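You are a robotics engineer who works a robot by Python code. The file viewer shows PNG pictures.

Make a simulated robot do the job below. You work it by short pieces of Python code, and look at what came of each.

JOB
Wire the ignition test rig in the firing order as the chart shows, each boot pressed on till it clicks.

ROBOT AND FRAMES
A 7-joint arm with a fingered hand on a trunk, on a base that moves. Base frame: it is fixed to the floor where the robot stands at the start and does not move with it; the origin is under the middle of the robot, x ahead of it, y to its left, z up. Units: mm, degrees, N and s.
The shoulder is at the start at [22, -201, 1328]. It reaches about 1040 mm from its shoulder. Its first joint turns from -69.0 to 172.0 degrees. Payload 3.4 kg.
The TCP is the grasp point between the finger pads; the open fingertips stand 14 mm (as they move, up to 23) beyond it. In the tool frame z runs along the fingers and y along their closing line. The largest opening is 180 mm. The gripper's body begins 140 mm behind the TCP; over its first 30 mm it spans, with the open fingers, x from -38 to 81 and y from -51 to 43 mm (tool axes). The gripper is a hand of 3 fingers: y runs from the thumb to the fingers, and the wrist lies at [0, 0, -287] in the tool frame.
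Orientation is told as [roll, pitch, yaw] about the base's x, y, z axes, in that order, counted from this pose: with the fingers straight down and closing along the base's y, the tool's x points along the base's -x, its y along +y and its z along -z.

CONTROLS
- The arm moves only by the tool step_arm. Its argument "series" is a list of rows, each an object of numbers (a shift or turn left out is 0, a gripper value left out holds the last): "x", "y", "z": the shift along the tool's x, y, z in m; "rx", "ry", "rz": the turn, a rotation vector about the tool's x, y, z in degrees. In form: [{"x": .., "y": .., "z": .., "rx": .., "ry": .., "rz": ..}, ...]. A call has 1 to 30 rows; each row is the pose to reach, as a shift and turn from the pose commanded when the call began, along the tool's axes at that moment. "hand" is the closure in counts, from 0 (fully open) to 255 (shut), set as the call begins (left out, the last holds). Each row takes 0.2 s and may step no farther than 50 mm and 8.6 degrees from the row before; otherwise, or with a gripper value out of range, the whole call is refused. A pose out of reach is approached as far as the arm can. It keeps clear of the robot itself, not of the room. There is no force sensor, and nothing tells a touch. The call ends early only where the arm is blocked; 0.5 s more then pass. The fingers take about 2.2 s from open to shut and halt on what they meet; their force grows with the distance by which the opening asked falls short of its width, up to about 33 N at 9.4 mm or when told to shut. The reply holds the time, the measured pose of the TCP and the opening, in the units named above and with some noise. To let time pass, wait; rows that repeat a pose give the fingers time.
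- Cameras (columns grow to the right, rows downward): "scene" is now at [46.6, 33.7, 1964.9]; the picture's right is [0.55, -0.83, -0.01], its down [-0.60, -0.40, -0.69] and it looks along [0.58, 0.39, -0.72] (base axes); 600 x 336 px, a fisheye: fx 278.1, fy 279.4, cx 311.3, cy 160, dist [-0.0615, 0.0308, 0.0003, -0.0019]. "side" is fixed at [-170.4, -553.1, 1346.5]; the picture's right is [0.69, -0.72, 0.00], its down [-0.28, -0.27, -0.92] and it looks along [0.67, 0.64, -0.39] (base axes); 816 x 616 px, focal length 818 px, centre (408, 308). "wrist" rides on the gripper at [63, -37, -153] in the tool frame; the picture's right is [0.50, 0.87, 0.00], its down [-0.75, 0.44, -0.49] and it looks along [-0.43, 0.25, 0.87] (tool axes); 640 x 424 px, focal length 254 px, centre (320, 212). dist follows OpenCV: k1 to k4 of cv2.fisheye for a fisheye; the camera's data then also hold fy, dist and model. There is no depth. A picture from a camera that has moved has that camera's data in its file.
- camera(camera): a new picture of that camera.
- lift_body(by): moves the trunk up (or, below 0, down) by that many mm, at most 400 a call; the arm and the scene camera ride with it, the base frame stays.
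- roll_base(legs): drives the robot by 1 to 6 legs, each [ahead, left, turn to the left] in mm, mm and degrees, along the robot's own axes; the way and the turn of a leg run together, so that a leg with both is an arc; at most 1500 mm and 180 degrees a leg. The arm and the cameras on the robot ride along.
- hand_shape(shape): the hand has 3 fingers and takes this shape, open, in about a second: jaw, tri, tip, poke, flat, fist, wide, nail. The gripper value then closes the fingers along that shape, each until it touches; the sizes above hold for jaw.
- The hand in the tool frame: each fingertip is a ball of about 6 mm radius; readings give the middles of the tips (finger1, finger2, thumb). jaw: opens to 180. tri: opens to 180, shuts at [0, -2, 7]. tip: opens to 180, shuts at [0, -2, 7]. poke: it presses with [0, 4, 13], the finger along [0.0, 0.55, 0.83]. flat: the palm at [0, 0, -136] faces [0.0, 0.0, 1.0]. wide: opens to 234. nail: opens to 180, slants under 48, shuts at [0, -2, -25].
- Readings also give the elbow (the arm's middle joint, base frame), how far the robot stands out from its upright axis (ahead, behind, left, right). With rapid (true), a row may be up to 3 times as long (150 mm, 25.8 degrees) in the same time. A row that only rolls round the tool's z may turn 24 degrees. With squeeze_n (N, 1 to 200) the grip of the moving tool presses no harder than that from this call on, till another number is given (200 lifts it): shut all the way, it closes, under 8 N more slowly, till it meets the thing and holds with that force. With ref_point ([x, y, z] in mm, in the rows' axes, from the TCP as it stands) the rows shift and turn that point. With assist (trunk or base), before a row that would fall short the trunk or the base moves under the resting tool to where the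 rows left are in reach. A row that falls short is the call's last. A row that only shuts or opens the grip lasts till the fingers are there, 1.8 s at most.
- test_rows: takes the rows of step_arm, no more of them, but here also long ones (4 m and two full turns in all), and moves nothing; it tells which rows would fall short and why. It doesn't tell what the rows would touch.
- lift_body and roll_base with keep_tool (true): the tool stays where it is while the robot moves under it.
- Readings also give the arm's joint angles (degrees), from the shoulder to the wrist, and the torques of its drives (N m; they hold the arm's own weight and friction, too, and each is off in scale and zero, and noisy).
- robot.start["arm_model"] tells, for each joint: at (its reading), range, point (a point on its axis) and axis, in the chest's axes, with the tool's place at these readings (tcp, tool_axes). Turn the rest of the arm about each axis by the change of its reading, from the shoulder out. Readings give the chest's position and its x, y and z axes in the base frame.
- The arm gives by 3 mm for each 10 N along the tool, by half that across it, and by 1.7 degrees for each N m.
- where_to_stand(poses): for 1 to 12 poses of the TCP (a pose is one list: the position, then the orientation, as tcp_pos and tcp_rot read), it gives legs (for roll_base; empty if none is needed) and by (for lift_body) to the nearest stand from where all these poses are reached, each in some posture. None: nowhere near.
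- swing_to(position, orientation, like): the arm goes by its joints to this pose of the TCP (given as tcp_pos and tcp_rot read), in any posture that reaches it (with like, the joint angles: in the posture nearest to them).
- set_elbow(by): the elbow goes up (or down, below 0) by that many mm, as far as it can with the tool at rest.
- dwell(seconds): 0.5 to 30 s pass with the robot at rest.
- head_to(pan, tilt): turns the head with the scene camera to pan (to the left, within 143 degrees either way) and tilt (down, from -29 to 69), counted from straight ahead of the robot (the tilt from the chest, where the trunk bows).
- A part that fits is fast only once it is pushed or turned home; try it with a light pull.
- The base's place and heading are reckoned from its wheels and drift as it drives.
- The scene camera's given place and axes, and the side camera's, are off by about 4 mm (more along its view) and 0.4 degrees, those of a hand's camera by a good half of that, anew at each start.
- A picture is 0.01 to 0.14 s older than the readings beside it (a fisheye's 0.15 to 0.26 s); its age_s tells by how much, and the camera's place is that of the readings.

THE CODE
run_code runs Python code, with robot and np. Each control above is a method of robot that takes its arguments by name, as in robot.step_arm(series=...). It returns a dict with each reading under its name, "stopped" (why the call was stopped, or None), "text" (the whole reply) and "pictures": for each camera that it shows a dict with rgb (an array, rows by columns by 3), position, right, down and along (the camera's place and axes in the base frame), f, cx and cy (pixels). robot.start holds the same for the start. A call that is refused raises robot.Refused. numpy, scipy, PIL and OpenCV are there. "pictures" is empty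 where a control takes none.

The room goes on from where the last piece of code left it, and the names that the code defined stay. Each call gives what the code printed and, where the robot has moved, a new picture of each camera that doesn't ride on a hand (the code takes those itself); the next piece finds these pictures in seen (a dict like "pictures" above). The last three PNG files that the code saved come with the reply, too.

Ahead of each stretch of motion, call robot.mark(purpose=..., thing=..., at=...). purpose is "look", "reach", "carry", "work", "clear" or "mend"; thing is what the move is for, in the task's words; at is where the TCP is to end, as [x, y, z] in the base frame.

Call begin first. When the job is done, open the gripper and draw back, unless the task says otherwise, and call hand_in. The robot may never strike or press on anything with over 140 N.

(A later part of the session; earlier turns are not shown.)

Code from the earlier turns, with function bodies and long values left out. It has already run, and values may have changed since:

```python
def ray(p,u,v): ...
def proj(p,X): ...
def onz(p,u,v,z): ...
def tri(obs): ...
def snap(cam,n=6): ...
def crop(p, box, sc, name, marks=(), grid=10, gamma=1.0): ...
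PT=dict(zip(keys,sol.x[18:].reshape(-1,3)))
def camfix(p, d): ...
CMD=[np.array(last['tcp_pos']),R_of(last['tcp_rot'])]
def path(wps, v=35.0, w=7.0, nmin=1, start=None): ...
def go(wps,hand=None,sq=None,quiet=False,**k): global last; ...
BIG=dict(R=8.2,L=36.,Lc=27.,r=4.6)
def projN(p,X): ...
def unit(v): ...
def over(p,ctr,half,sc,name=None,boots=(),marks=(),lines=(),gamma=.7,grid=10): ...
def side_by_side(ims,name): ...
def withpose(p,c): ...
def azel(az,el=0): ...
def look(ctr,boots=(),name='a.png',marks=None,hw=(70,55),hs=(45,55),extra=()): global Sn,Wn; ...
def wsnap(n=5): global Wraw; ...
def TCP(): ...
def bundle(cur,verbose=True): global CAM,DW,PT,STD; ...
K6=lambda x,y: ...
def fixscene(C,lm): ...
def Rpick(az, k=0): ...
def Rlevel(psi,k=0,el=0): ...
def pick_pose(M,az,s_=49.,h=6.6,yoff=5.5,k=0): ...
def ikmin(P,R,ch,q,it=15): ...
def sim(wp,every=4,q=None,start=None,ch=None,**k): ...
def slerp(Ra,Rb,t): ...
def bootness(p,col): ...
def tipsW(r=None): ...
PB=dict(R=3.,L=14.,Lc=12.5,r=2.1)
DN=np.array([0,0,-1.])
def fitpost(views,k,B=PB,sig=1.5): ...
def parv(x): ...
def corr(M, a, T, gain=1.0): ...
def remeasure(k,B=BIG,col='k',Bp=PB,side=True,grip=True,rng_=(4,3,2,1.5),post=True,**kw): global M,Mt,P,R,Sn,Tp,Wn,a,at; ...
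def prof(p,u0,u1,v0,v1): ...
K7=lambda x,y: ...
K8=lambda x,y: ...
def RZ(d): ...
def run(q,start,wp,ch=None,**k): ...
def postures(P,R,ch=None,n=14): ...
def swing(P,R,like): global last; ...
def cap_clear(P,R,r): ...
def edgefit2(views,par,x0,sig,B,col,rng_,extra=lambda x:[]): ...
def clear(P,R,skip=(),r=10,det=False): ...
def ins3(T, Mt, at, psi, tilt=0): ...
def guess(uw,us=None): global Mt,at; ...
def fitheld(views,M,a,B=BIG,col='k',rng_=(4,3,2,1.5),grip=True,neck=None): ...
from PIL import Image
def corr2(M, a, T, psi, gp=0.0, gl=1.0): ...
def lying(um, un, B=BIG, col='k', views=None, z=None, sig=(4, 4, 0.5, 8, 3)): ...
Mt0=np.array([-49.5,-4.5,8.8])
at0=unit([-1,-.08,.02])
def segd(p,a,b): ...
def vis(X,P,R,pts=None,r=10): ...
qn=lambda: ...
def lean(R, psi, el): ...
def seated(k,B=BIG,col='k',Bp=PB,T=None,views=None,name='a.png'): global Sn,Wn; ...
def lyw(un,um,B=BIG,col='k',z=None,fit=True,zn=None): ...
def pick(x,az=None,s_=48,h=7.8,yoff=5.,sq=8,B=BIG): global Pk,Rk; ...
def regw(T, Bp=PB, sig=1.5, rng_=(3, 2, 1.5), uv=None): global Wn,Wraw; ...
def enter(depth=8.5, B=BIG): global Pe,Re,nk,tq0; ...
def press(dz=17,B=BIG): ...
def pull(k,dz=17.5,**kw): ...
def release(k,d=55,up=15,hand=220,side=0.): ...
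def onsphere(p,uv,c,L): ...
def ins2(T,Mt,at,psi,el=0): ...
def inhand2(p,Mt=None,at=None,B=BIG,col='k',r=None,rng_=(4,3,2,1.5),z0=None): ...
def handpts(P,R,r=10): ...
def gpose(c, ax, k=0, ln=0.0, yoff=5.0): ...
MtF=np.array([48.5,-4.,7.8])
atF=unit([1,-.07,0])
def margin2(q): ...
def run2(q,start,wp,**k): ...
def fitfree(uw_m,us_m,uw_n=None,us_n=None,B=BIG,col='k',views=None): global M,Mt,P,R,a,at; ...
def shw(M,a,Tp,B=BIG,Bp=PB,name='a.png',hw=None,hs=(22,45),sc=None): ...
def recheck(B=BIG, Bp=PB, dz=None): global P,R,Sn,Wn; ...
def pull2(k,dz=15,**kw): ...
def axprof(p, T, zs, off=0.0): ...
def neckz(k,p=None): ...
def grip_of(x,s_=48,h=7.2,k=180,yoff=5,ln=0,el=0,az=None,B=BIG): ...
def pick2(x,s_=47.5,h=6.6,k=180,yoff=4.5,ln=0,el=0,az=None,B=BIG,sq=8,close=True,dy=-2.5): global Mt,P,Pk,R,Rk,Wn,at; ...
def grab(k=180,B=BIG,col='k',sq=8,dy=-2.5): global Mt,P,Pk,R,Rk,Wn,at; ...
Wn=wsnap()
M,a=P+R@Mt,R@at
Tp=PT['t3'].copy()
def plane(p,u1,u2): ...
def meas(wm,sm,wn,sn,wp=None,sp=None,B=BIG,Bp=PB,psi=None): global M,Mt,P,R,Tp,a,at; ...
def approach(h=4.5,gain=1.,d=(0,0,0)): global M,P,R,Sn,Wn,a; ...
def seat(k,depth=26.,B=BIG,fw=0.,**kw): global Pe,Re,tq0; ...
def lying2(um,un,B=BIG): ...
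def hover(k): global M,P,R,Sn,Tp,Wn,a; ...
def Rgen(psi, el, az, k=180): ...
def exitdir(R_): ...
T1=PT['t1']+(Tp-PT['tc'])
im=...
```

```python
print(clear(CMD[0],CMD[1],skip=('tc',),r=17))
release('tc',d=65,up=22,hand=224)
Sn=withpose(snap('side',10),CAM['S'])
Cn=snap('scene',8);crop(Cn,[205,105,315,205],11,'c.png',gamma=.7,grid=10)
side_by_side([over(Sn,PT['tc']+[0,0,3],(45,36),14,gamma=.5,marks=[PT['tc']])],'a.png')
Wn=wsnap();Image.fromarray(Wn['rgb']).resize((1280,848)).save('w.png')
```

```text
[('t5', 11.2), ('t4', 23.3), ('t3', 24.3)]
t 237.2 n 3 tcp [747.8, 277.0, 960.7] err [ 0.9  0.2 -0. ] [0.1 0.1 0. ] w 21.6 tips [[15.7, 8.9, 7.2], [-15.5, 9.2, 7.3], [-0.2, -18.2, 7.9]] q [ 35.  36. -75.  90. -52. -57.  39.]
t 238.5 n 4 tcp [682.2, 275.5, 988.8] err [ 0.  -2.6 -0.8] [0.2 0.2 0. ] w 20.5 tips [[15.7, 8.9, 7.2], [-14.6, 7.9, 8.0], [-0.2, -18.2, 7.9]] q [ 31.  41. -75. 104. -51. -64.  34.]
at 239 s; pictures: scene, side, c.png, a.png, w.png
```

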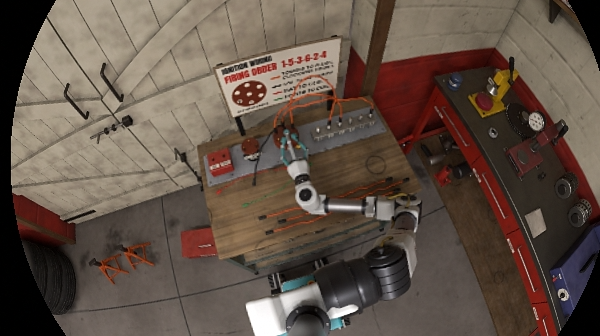

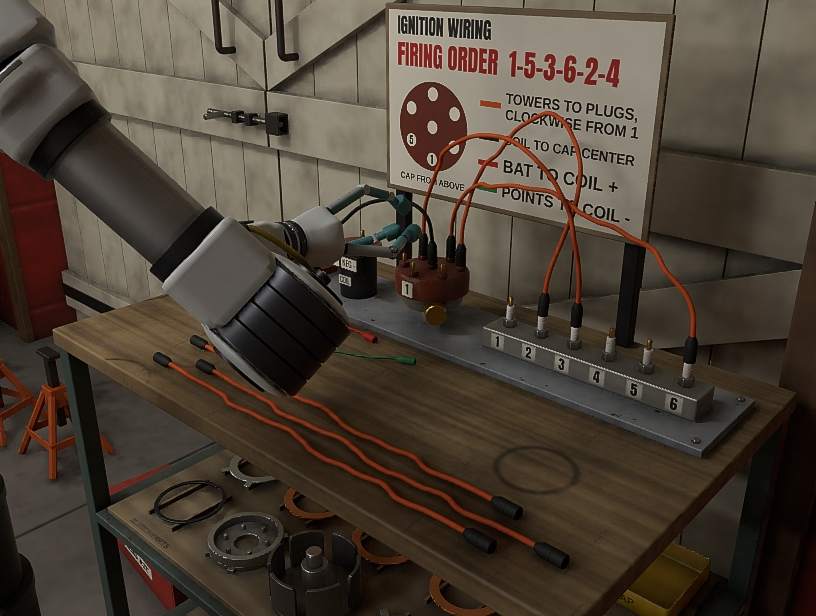

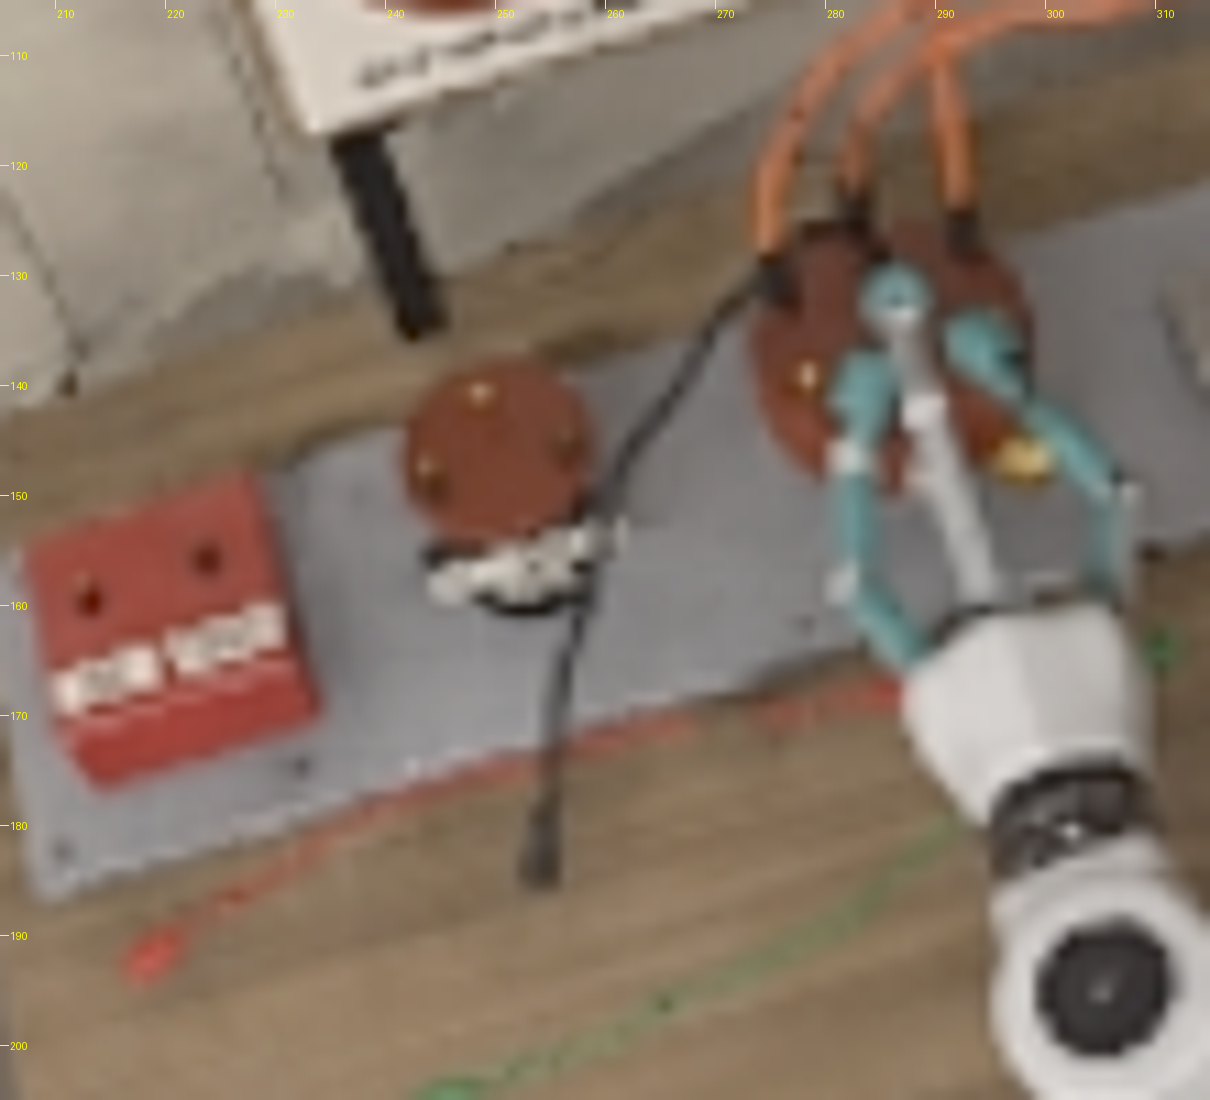

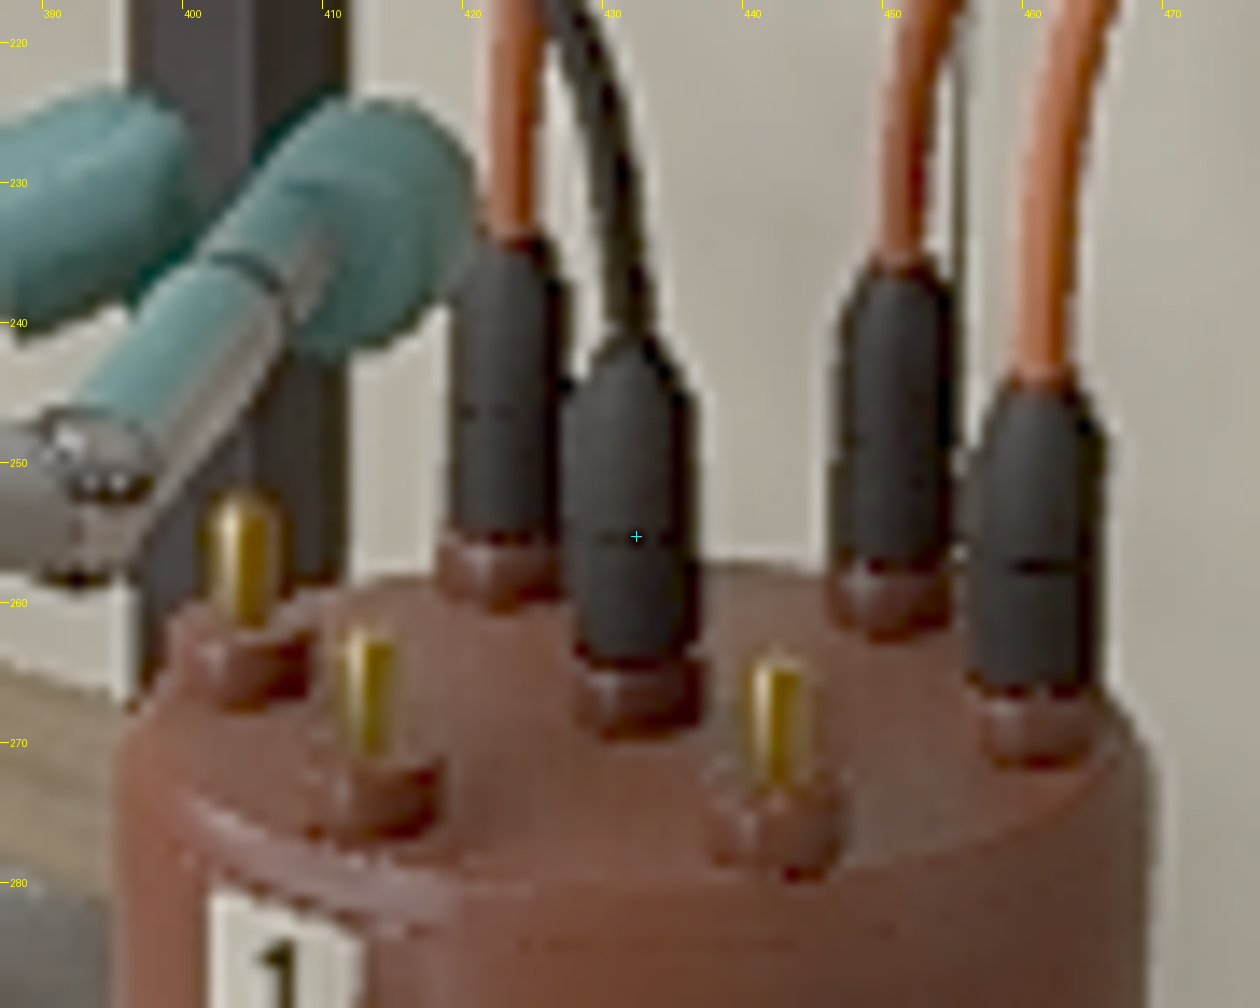

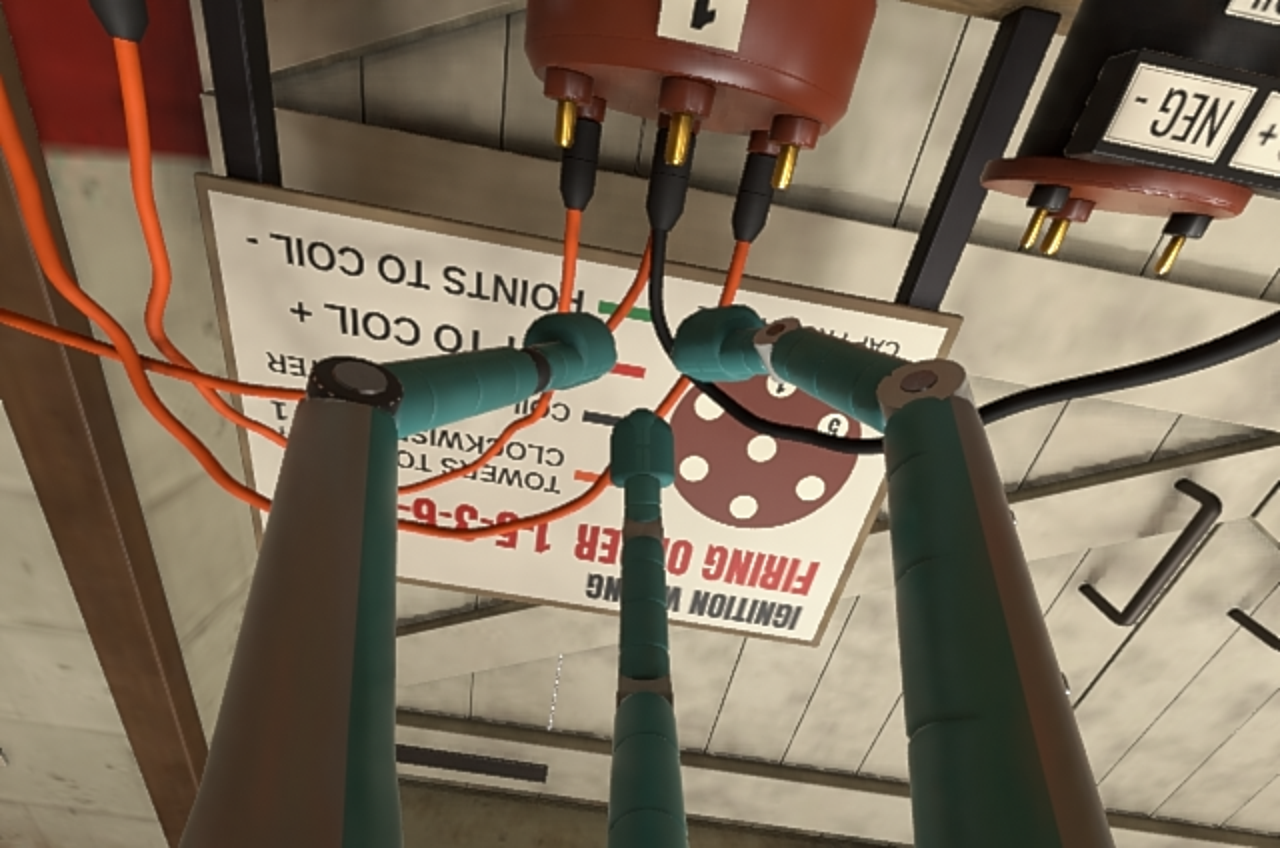

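```python
lm={'ht':(248.7,140.6),'t5':(278.5,139.2),'pos':(243.9,147.4),'neg':(256.7,145.3)}
print({k:proj(Cn,PT[k]).round(1) for k in lm})
d_,s_=fixscene(Cn,lm);Cf=camfix(Cn,d_);print(d_,s_)
m=onz(Cf,254.0,185.2,807);print(m,[onz(Cf,254.5,178.5,z).round() for z in (807,815,822,830)],onz(Cf,255.2,170,845),onz(Cf,255.2,170,860))
for psi in range(-50,41,10):
    print(psi,[clear(*ins3(PT['ht']+[0,0,-17],MtF,atF,psi,tl),skip=('ht',),r=12)[:2] for tl in (4,12)])
```

```text
{'ht': array([251. , 139.7]), 't5': array([280.7, 137.8]), 'pos': array([245.9, 146.3]), 'neg': array([257.9, 142.6])}
[ 0.3 -0.5 -0.2 -0.3 -0.4  0.2] 1.1007903932678387
[606.8 476.5 807. ] [array([638., 467., 807.]), array([634., 466., 815.]), array([631., 466., 822.]), array([627., 465., 830.])] [659.3 451.9 845. ] [651.3 450.9 860. ]
-50 [[('coil', 11.9), ('pos', 15.5)], [('pos', 16.7), ('coil', 16.8)]]
-40 [[('pos', 9.0), ('coil', 11.2)], [('pos', 10.3), ('coil', 16.5)]]
-30 [[('pos', 2.4), ('coil', 10.1)], [('pos', 4.4), ('coil', 15.9)]]
-20 [[('pos', -3.8), ('coil', 9.2)], [('pos', 0.4), ('coil', 15.4)]]
-10 [[('pos', -5.1), ('coil', 8.7)], [('pos', -0.8), ('coil', 15.3)]]
0 [[('pos', 0.1), ('coil', 8.3)], [('pos', 1.0), ('coil', 14.9)]]
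10 [[('pos', 6.2), ('coil', 7.8)], [('pos', 6.1), ('coil', 14.6)]]
20 [[('coil', 7.5), ('pos', 11.6)], [('pos', 11.3), ('coil', 14.5)]]
30 [[('coil', 7.6), ('pos', 16.8)], [('coil', 14.5), ('pos', 16.2)]]
40 [[('coil', 7.9), ('neg', 18.0)], [('coil', 14.7), ('neg', 19.7)]]
at 239 s; pictures: none, as the robot has not moved
```

```python
mK=np.array([606.8,476.5,807]);axK=azel(157,-25);nK=mK-axK*35;cK=nK-axK*12.5;print(nK)
for k,m_,a_,psis in ((180,MtF,atF,(-42,-36,18)),(0,Mt0,at0,(-28,-20,-12))):
    Pk,Rk=gpose(cK,axK,k,0,4.5);Pv=Pk-Rk[:,2]*40
    mid=Rgen(-10,45,165,180) if k else Rgen(0,50,-100,180)
    wp1=[(np.array([615,370,965.]),mid),(Pv+[-8,-15,35],Rk),(Pv,Rk)]
    q1,o,pts=run2(qn(),CMD,wp1+[(Pk,Rk)]);print(k,q1.round(),o,pts[3].round(),clear(Pk,Rk,r=19),vis(nK,Pv,Rk,pts))
    for psi in psis:
        Ph,Rh=ins3(PT['ht']+[0,0,14],m_,a_,psi,10)
        wp2=[(Pk+[-5,3,45],Rk),(np.array([655,480,975.]),slerp(Rk,Rh,.55)),(np.array([725,460,1005.]),slerp(Rk,Rh,.95)),(Ph,Rh)]
        q2,o,pts=run2(q1,(Pk,Rk),wp2);print('     ',psi,q2.round(),o,vis(PT['ht']+[0,0,8],Ph,Rh,pts),pts[3].round(),clear(Ph-[0,0,31],Rh,skip=('ht',),r=12))
```

```text
[636.  464.1 821.8]
180 [ 43.   4. -69.  83.  16. -96.  -2.] {'mg': 6, 'mx': 10, 'err': 0.0, 'q6': 66, 'ez': 1053, 'tot': 293} [ 325.  217. 1053.] [('table', 14.6), ('plate', 16.3), ('coil', 27.6)] (np.float64(29.9), 50)
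      -42 [ 56. -16. -94.  40. -12. -99.  28.] {'mg': 1, 'mx': 10, 'err': 0.0, 'q6': 98, 'ez': 1056, 'tot': 213} (np.float64(34.9), 182) [ 351.  345. 1121.] [('pos', 11.2), ('coil', 15.2), ('neg', 28.4)]
      -36 [ 55.  -9. -94.  52. -16. -99.  25.] {'mg': 3, 'mx': 9, 'err': 0.0, 'q6': 98, 'ez': 1056, 'tot': 191} (np.float64(34.9), 144) [ 359.  303. 1110.] [('pos', 7.4), ('coil', 14.9), ('neg', 27.7)]
      18 [ 45.  29. -81.  89. -40. -43.  14.] {'mg': 12, 'mx': 10, 'err': 0.0, 'q6': 43, 'ez': 1056, 'tot': 242} (np.float64(24.8), 10) [ 307.   54. 1082.] [('pos', 10.4), ('coil', 12.7), ('neg', 30.4)]
0 [  79.    9. -116.   91.   52.  -74. -150.] {'mg': 18, 'mx': 8, 'err': 0.0, 'q6': 62, 'ez': 1072, 'tot': 536} [ 429.  181. 1237.] [('table', 14.6), ('plate', 16.0), ('coil', 43.6)] (np.float64(25.8), 187)
      -28 [  84.   -9. -139.   75.   31.  -96. -134.] {'mg': 8, 'mx': 6, 'err': 0.0, 'q6': 76, 'ez': 1246, 'tot': 175} (np.float64(23.8), 192) [ 426.  295. 1264.] [('neg', 14.9), ('coil', 15.4), ('pos', 27.8)]
      -20 [  86.   -4. -140.   82.   23.  -93. -133.] {'mg': 7, 'mx': 6, 'err': 0.0, 'q6': 76, 'ez': 1246, 'tot': 171} (np.float64(20.7), 175) [ 434.  262. 1275.] [('neg', 11.1), ('coil', 15.4), ('pos', 31.7)]
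      -12 [  87.    0. -141.   88.   14.  -89. -133.] {'mg': 6, 'mx': 5, 'err': 0.0, 'q6': 76, 'ez': 1246, 'tot': 174} (np.float64(17.1), 156) [ 438.  229. 1282.] [('neg', 7.6), ('coil', 15.6), ('pos', 31.3)]
at 239 s; pictures: none, as the robot has not moved
```

```python
Pk,Rk=gpose(cK,axK,0,0,4.5);Pv=Pk-Rk[:,2]*38
robot.mark(purpose='reach',thing='free end of the black lead',at=Pk.round().tolist())
wp1=[(np.array([605,365,965.]),Rgen(0,50,-100,180)),(Pv+[-12,-12,35],Rk),(Pv,Rk)]
print(min((clear(p,r,r=19)[0][::-1] for p,r in path(wp1))))
go(wp1,hand=218,v=40,w=8.4)
look(cK+axK*15,boots=[(mK,axK,BIG)],hw=(70,65))
```

```text
(49.1, 'table')
t 244.1 n 25 tcp [625.9, 464.6, 870.6] err [-1.2  1.6  2.7] [ 0.1 -0.   0. ] w 24.2 tips [[16.3, 10.3, 7.9], [-17.4, 10.0, 7.7], [-0.3, -19.2, 8.3]] q [  81.   10. -113.   97.   54.  -79. -148.]
at 244 s; pictures: scene, side, a.png
```

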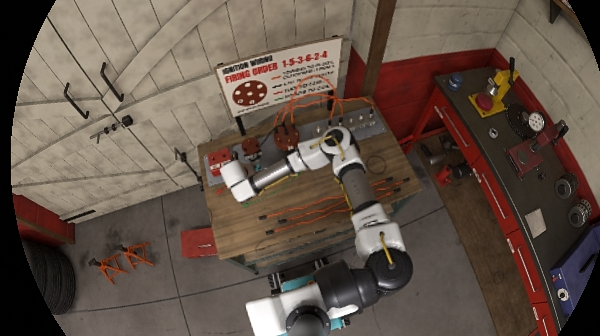

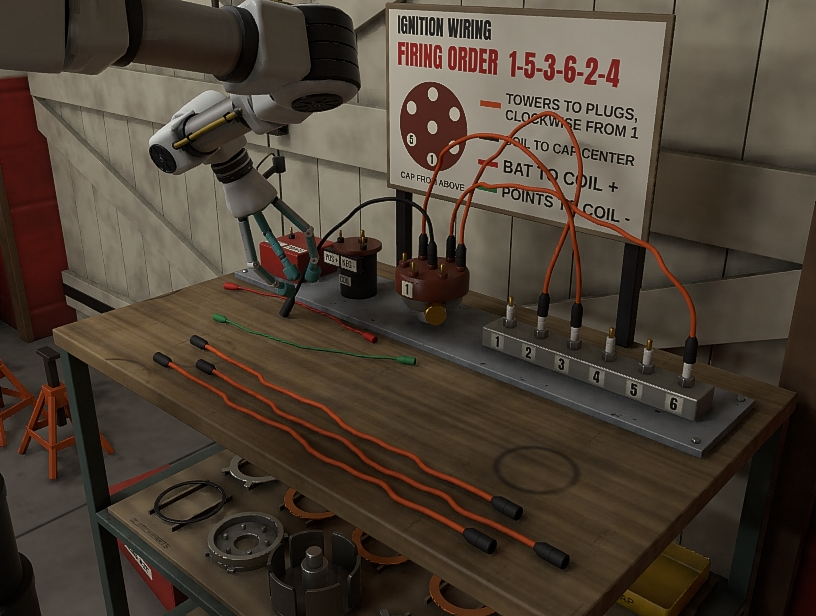

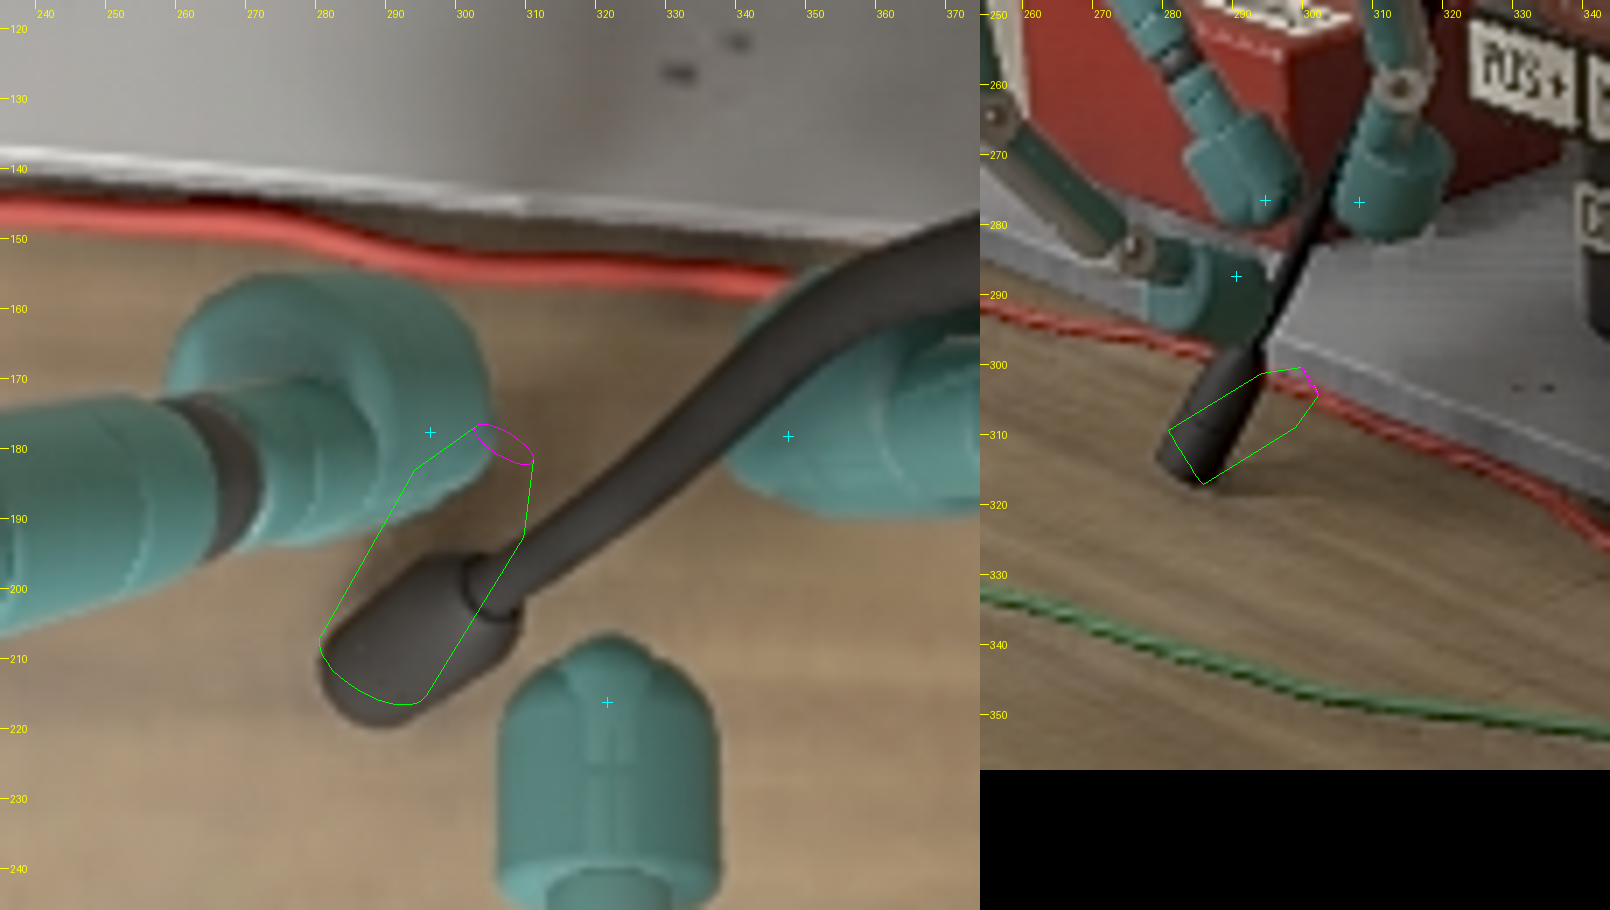

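```python
n,e=tri([(Wn,304.5,199.8),(Sn,292.8,298)]);m,e2=tri([(Wn,288.5,211.5),(Sn,283.2,315.2)]);print(n,e,m,e2,np.linalg.norm(m-n))
def azl(d): return np.degrees([np.arctan2(d[1],d[0]),np.arcsin(d[2])])
d=unit(np.cross(plane(Wn,(304.5,199.8),(325,186.5)),plane(Sn,(292.8,298),(301.5,279))));d*=-np.sign(d[2]);print(azl(d),azl(unit(m-n)))
def curve(pw,ps):
    # 3D points of a cable from pixels in the wrist view and a polyline in the side view
    out=[];ps=np.array(ps,float)
    for uv in pw:
        o,dd=ray(Wn,*uv);X=o+np.arange(30,400,.25)[:,None]*dd;u=projN(Sn,X)
        ds=np.min([segd(u,ps[i],ps[i+1]) for i in range(len(ps)-1)],0);out.append(X[ds.argmin()])
    return np.array(out)
C3=curve([(304.5,199.8),(315,193.5),(325,186),(335,176.5),(345,166),(356,158.5),(372,153)],[(290,303),(292.8,298),(301.5,279),(307,268),(313,255),(322,240),(335,226)])
P,R=TCP();print(C3,(C3-P)@R,tipsW())
```

```text
[620.1 466.6 833.8] [array([ 0.4, -0.5]), array([-0.3,  0. ])] [605.9 476.2 804. ] [array([-0.,  0.]), array([ 0., -0.])] 34.38595719767202
[144.9 -63.9] [146.1 -60.1]
[[619.6 466.7 832.3]
 [626.  461.8 848.8]
 [632.3 458.  863.3]
 [639.  455.1 876.4]
 [645.3 452.8 888.1]
 [649.3 449.9 897.9]
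 [651.8 445.2 908.4]] [[-23.9  -2.1  33.1]
 [ -9.8  -0.1  21.4]
 [  2.8   0.9  11.4]
 [ 15.    1.    2.5]
 [ 26.    0.7  -5.2]
 [ 34.4   1.8 -12.1]
 [ 42.6   5.1 -19.9]] [[638.6 445.2 872.1]
 [610.5 457.4 858.1]
 [636.4 478.2 864.8]]
at 244 s; pictures: none, as the robot has not moved
```

```python
axK=unit(d+unit(m-n));cK=n-d*12.5
Pk,Rk=gpose(cK,axK,0,0,4.);E=TCP()[0]-CMD[0];print(E,azl(Rk[:,2]),clear(Pk,Rk,r=19),run2(qn(),CMD,[(Pk,Rk)])[:2])
Pk=Pk-E*.7+Rk[:,2]*.7
robot.mark(purpose='reach',thing='free end of the black lead',at=Pk.round().tolist())
go([(Pk,Rk)],v=10,w=6.5)
look(cK+axK*10,boots=[(m,unit(m-n),BIG)],hw=(70,65))
```

```text
[-1.2 -1.3  4.5] [-34.4 -28. ] [('table', 19.2), ('plate', 42.1), ('coil', 70.0)] (array([  70.7,   -9. , -131. ,   81.8,   35.2, -103.5, -121.6]), {'mg': 11, 'mx': 6, 'err': 0.0, 'q6': 80, 'ez': 1181, 'tot': 133})
t 245.9 n 7 tcp [617.5, 464.1, 845.8] err [-1.  -0.2  0.9] [ 0.3  0.1 -0.2] w 24.2 tips [[16.3, 10.3, 7.9], [-17.4, 10.0, 7.7], [-0.3, -19.2, 8.3]] q [  70.  -10. -131.   80.   35. -103. -122.]
at 246 s; pictures: scene, side, a.png
```

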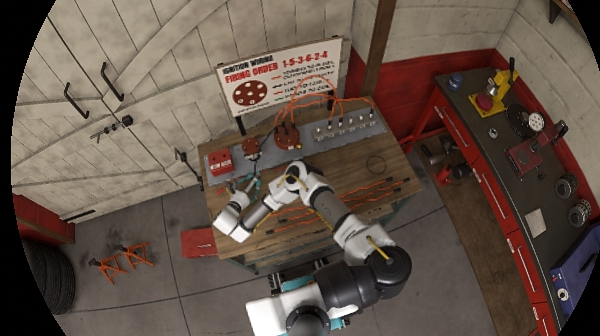

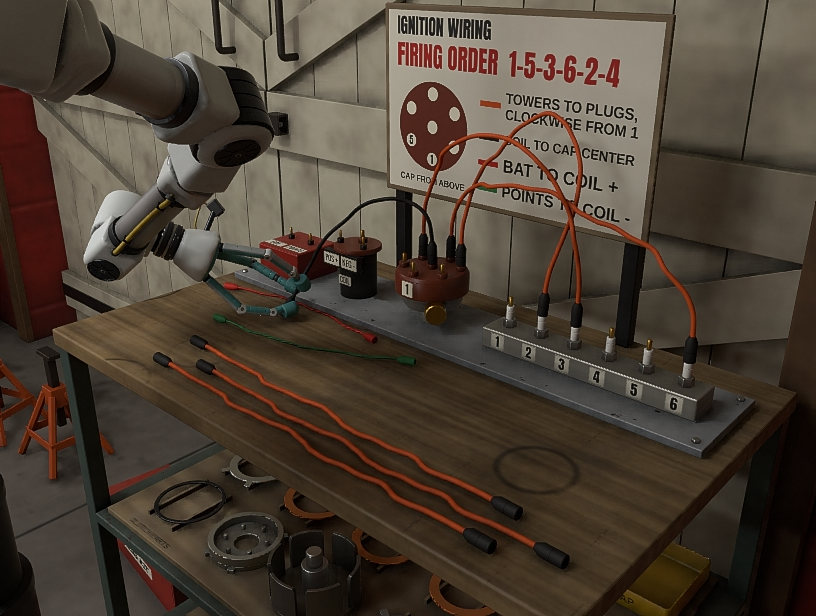

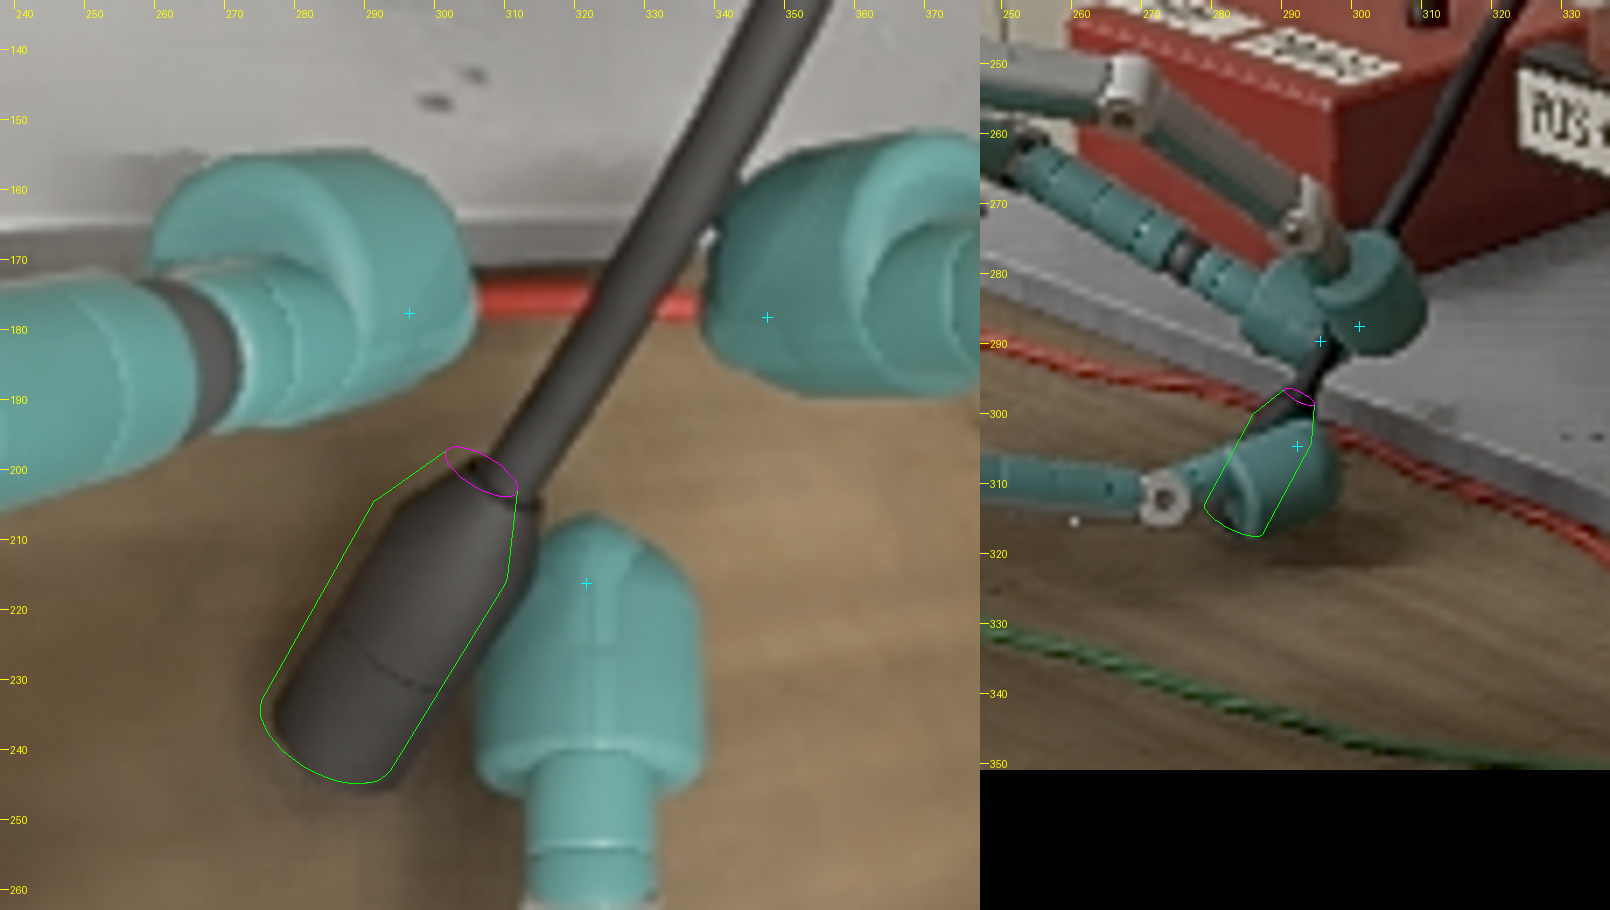

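```python
C3=curve([(309.7,202),(320,186),(332,167),(345,145)],[(290,303),(292.8,298),(301.5,279),(307,268),(313,255),(322,240),(335,226)])
P,R=TCP();print((C3-P)@R,P-CMD[0])
```

```text
[[-10.9  -3.4   6.3]
 [  3.3  -3.3   5.7]
 [ 18.7  -3.4   5.2]
 [ 34.6  -3.8   5.1]] [-1.9 -2.2  2. ]
at 246 s; pictures: none, as the robot has not moved
```

```python
go([(CMD[0]+CMD[1]@np.array([1.3,-2,-.3]),CMD[1])],hand=255,sq=8,nmin=9);Pk,Rk=CMD[0].copy(),CMD[1].copy()
Wn=wsnap();Mt,at=inhand2(Wn,np.array([-47.5,-3,6.5]),unit([-1,-.05,0]),z0=6.3);P,R=TCP()
look(P+R@Mt*.45,boots=[(P+R@Mt,R@at,BIG)])
Ph,Rh=ins3(PT['ht']+[0,0,15],Mt,at,-28,7)
wp2=[(Pk+[-2,5,50],Rk),(np.array([655,485,975.]),slerp(Rk,Rh,.55)),(np.array([722,465,1006.]),slerp(Rk,Rh,.95)),(Ph,Rh)]
q2,o,pts=run2(qn(),CMD,wp2);print(q2.round(),o,vis(PT['ht']+[0,0,8],Ph,Rh,pts),clear(Ph-[0,0,32],Rh,skip=('ht',),r=12),min((clear(p,r)[0][::-1] for p,r in path(wp2)[3:])))
```

```text
t 248.5 n 9 tcp [619.5, 466.0, 845.7] err [-0.5  0.3 -0.5] [ 0.4  0.2 -0.2] w 0.0 tips [[6.8, 5.8, 7.3], [-6.0, 5.1, 8.7], [0.3, -7.2, 7.7]] q [  70.  -10. -131.   80.   35. -103. -122.]
edges [93] res 0.22 in hand: mouth [-45.8  -2.9   5. ] axis [-99.9  -3.3  -3.1] at grip [ 0.  -1.3  6.4]
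[  81.  -11. -141.   71.   27.  -99. -129.] {'mg': 4, 'mx': 5, 'err': 0.0, 'q6': 99, 'ez': 1191, 'tot': 105} (np.float64(18.8), 184) [('coil', 4.0), ('neg', 11.8), ('pos', 26.0)] (32.4, 'neg')
at 249 s; pictures: scene, side, a.png
```

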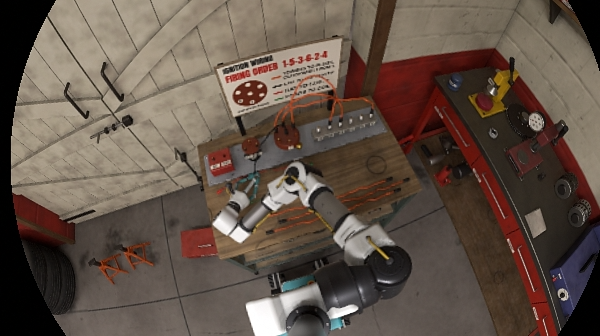

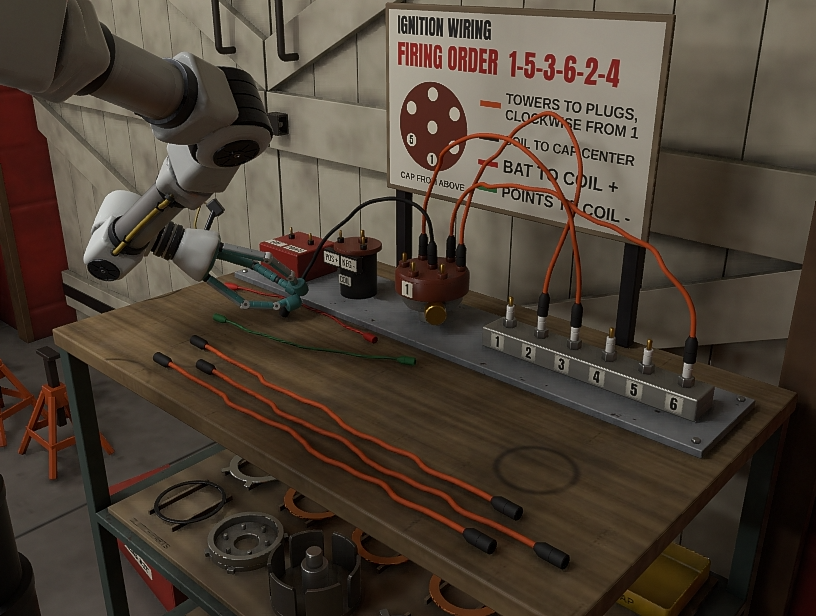

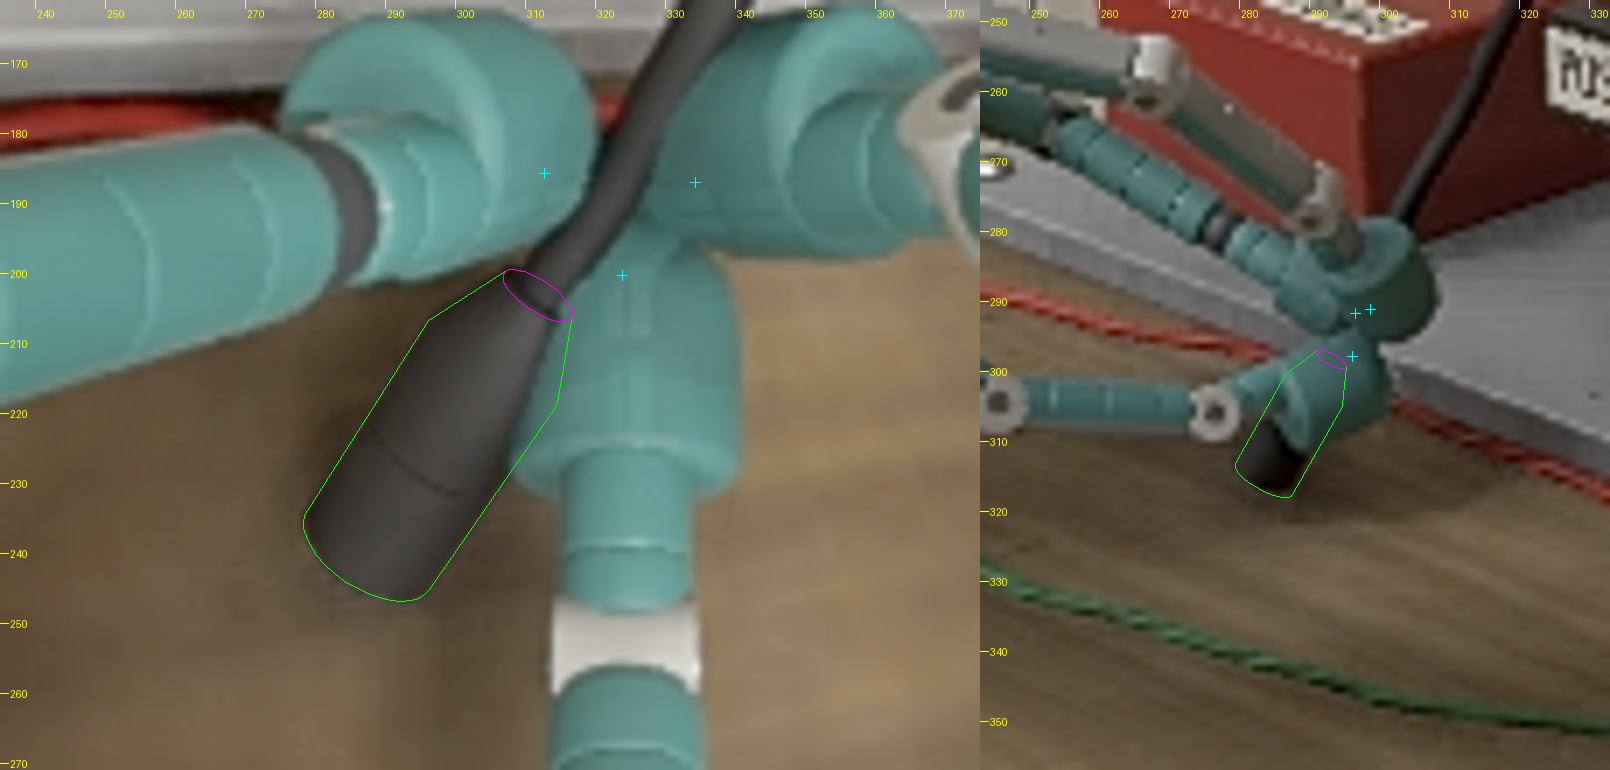

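```python
Ph,Rh=ins3(PT['ht']+[0,0,16],Mt,at,-27,10)
wp2=[(Pk+[-2,5,50],Rk),(np.array([655,485,975.]),slerp(Rk,Rh,.55)),(np.array([722,465,1006.]),slerp(Rk,Rh,.95)),(Ph,Rh)]
robot.mark(purpose='carry',thing='black lead boot to the coil tower',at=Ph.round().tolist())
go(wp2,v=22,w=5);hover('ht');shw(M,a,Tp)
```

```text
t 251.8 n 14 tcp [762.7, 442.0, 987.8] err [-0.7  0.2 -0.1] [ 0.2 -0.1 -0.1] w 0.0 tips [[6.8, 5.8, 7.3], [-6.0, 5.1, 8.7], [0.3, -7.2, 7.7]] q [  77.   -6. -132.   72.   19.  -99. -136.]
at 252 s; pictures: scene, side, a.png
```

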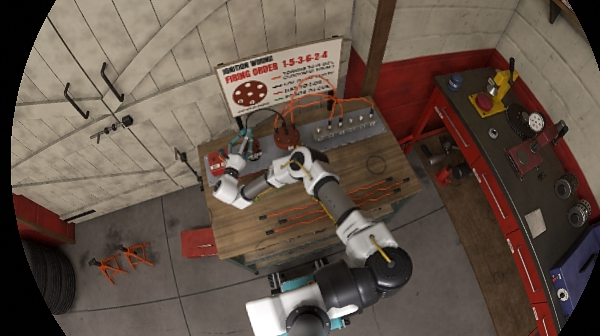

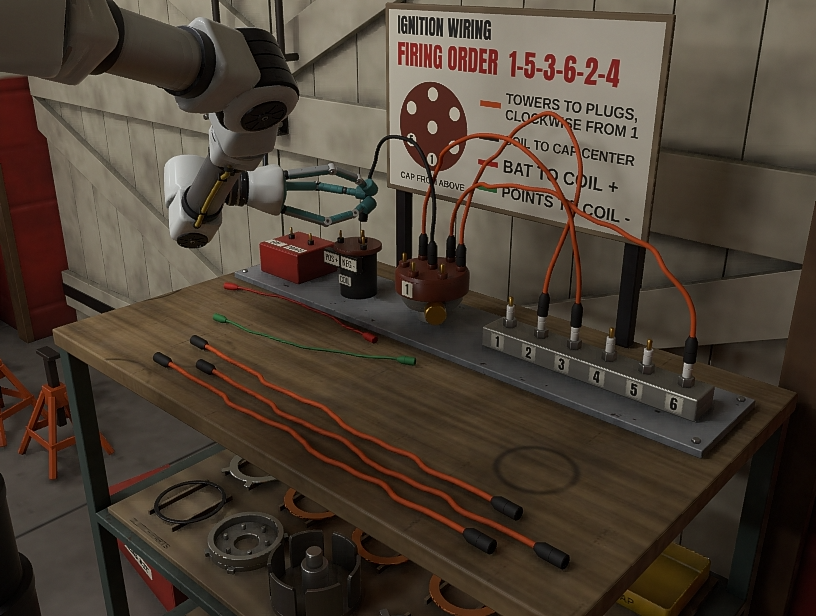

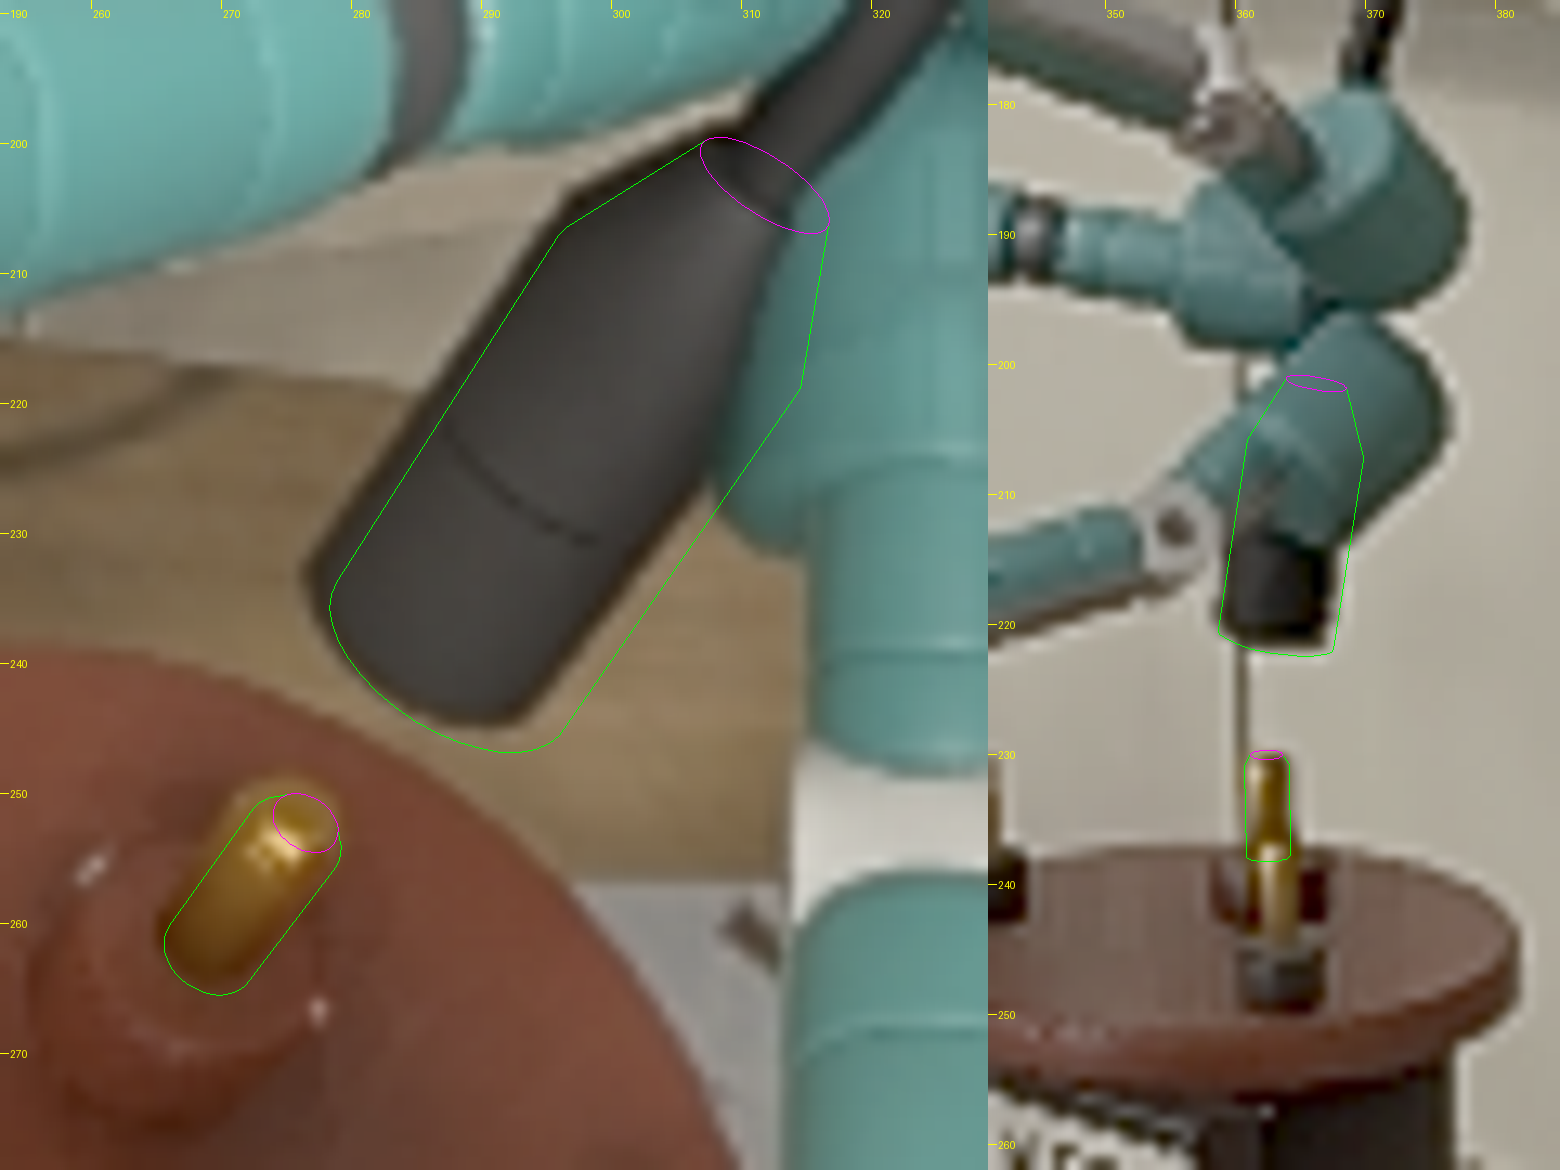

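```python
guess((286,236),(363.1,220.8))
M,a=fitheld([Wn,Sn],P+R@Mt,R@at,neck=(311.3,202),rng_=(2.5,2,1.5),grip=False);Mt,at=R.T@(M-P),R.T@a
Tp,e=tri([(Wn,275.6,251.3),(Sn,362.6,230)]);print(Tp,e,M-Tp,np.degrees([a@azel(-27),a@azel(63)]));shw(M,a,Tp)
for gp in (0,.2,.4): print(gp,clear(*corr2(M,a,Tp+[0,0,-17],-27,gp,1),skip=('ht',)))
```

```text
guess [765.  443.5 942.5] [array([-0.4,  0.8]), array([ 0.2, -0.3])]
edges [96, 26] res 0.3 mouth [764.1 444.  943.1] axis [-11.4  11.3 -98.7] lean 9.2 | tool [-44.6  -5.1   4.8] [-99.7  -7.9  -0.9] neck [-9.8 -2.4  5.1]
[763.6 444.3 925.6] [array([-0. ,  0.1]), array([ 0., -0.])] [ 0.5 -0.3 17.5] [-8.7  2.8]
0 [('coil', 7.4), ('neg', 12.9), ('pos', 25.6)]
0.2 [('coil', 5.8), ('neg', 13.2), ('pos', 25.2)]
0.4 [('coil', 4.3), ('neg', 13.5), ('pos', 24.9)]
at 252 s; pictures: a.png
```

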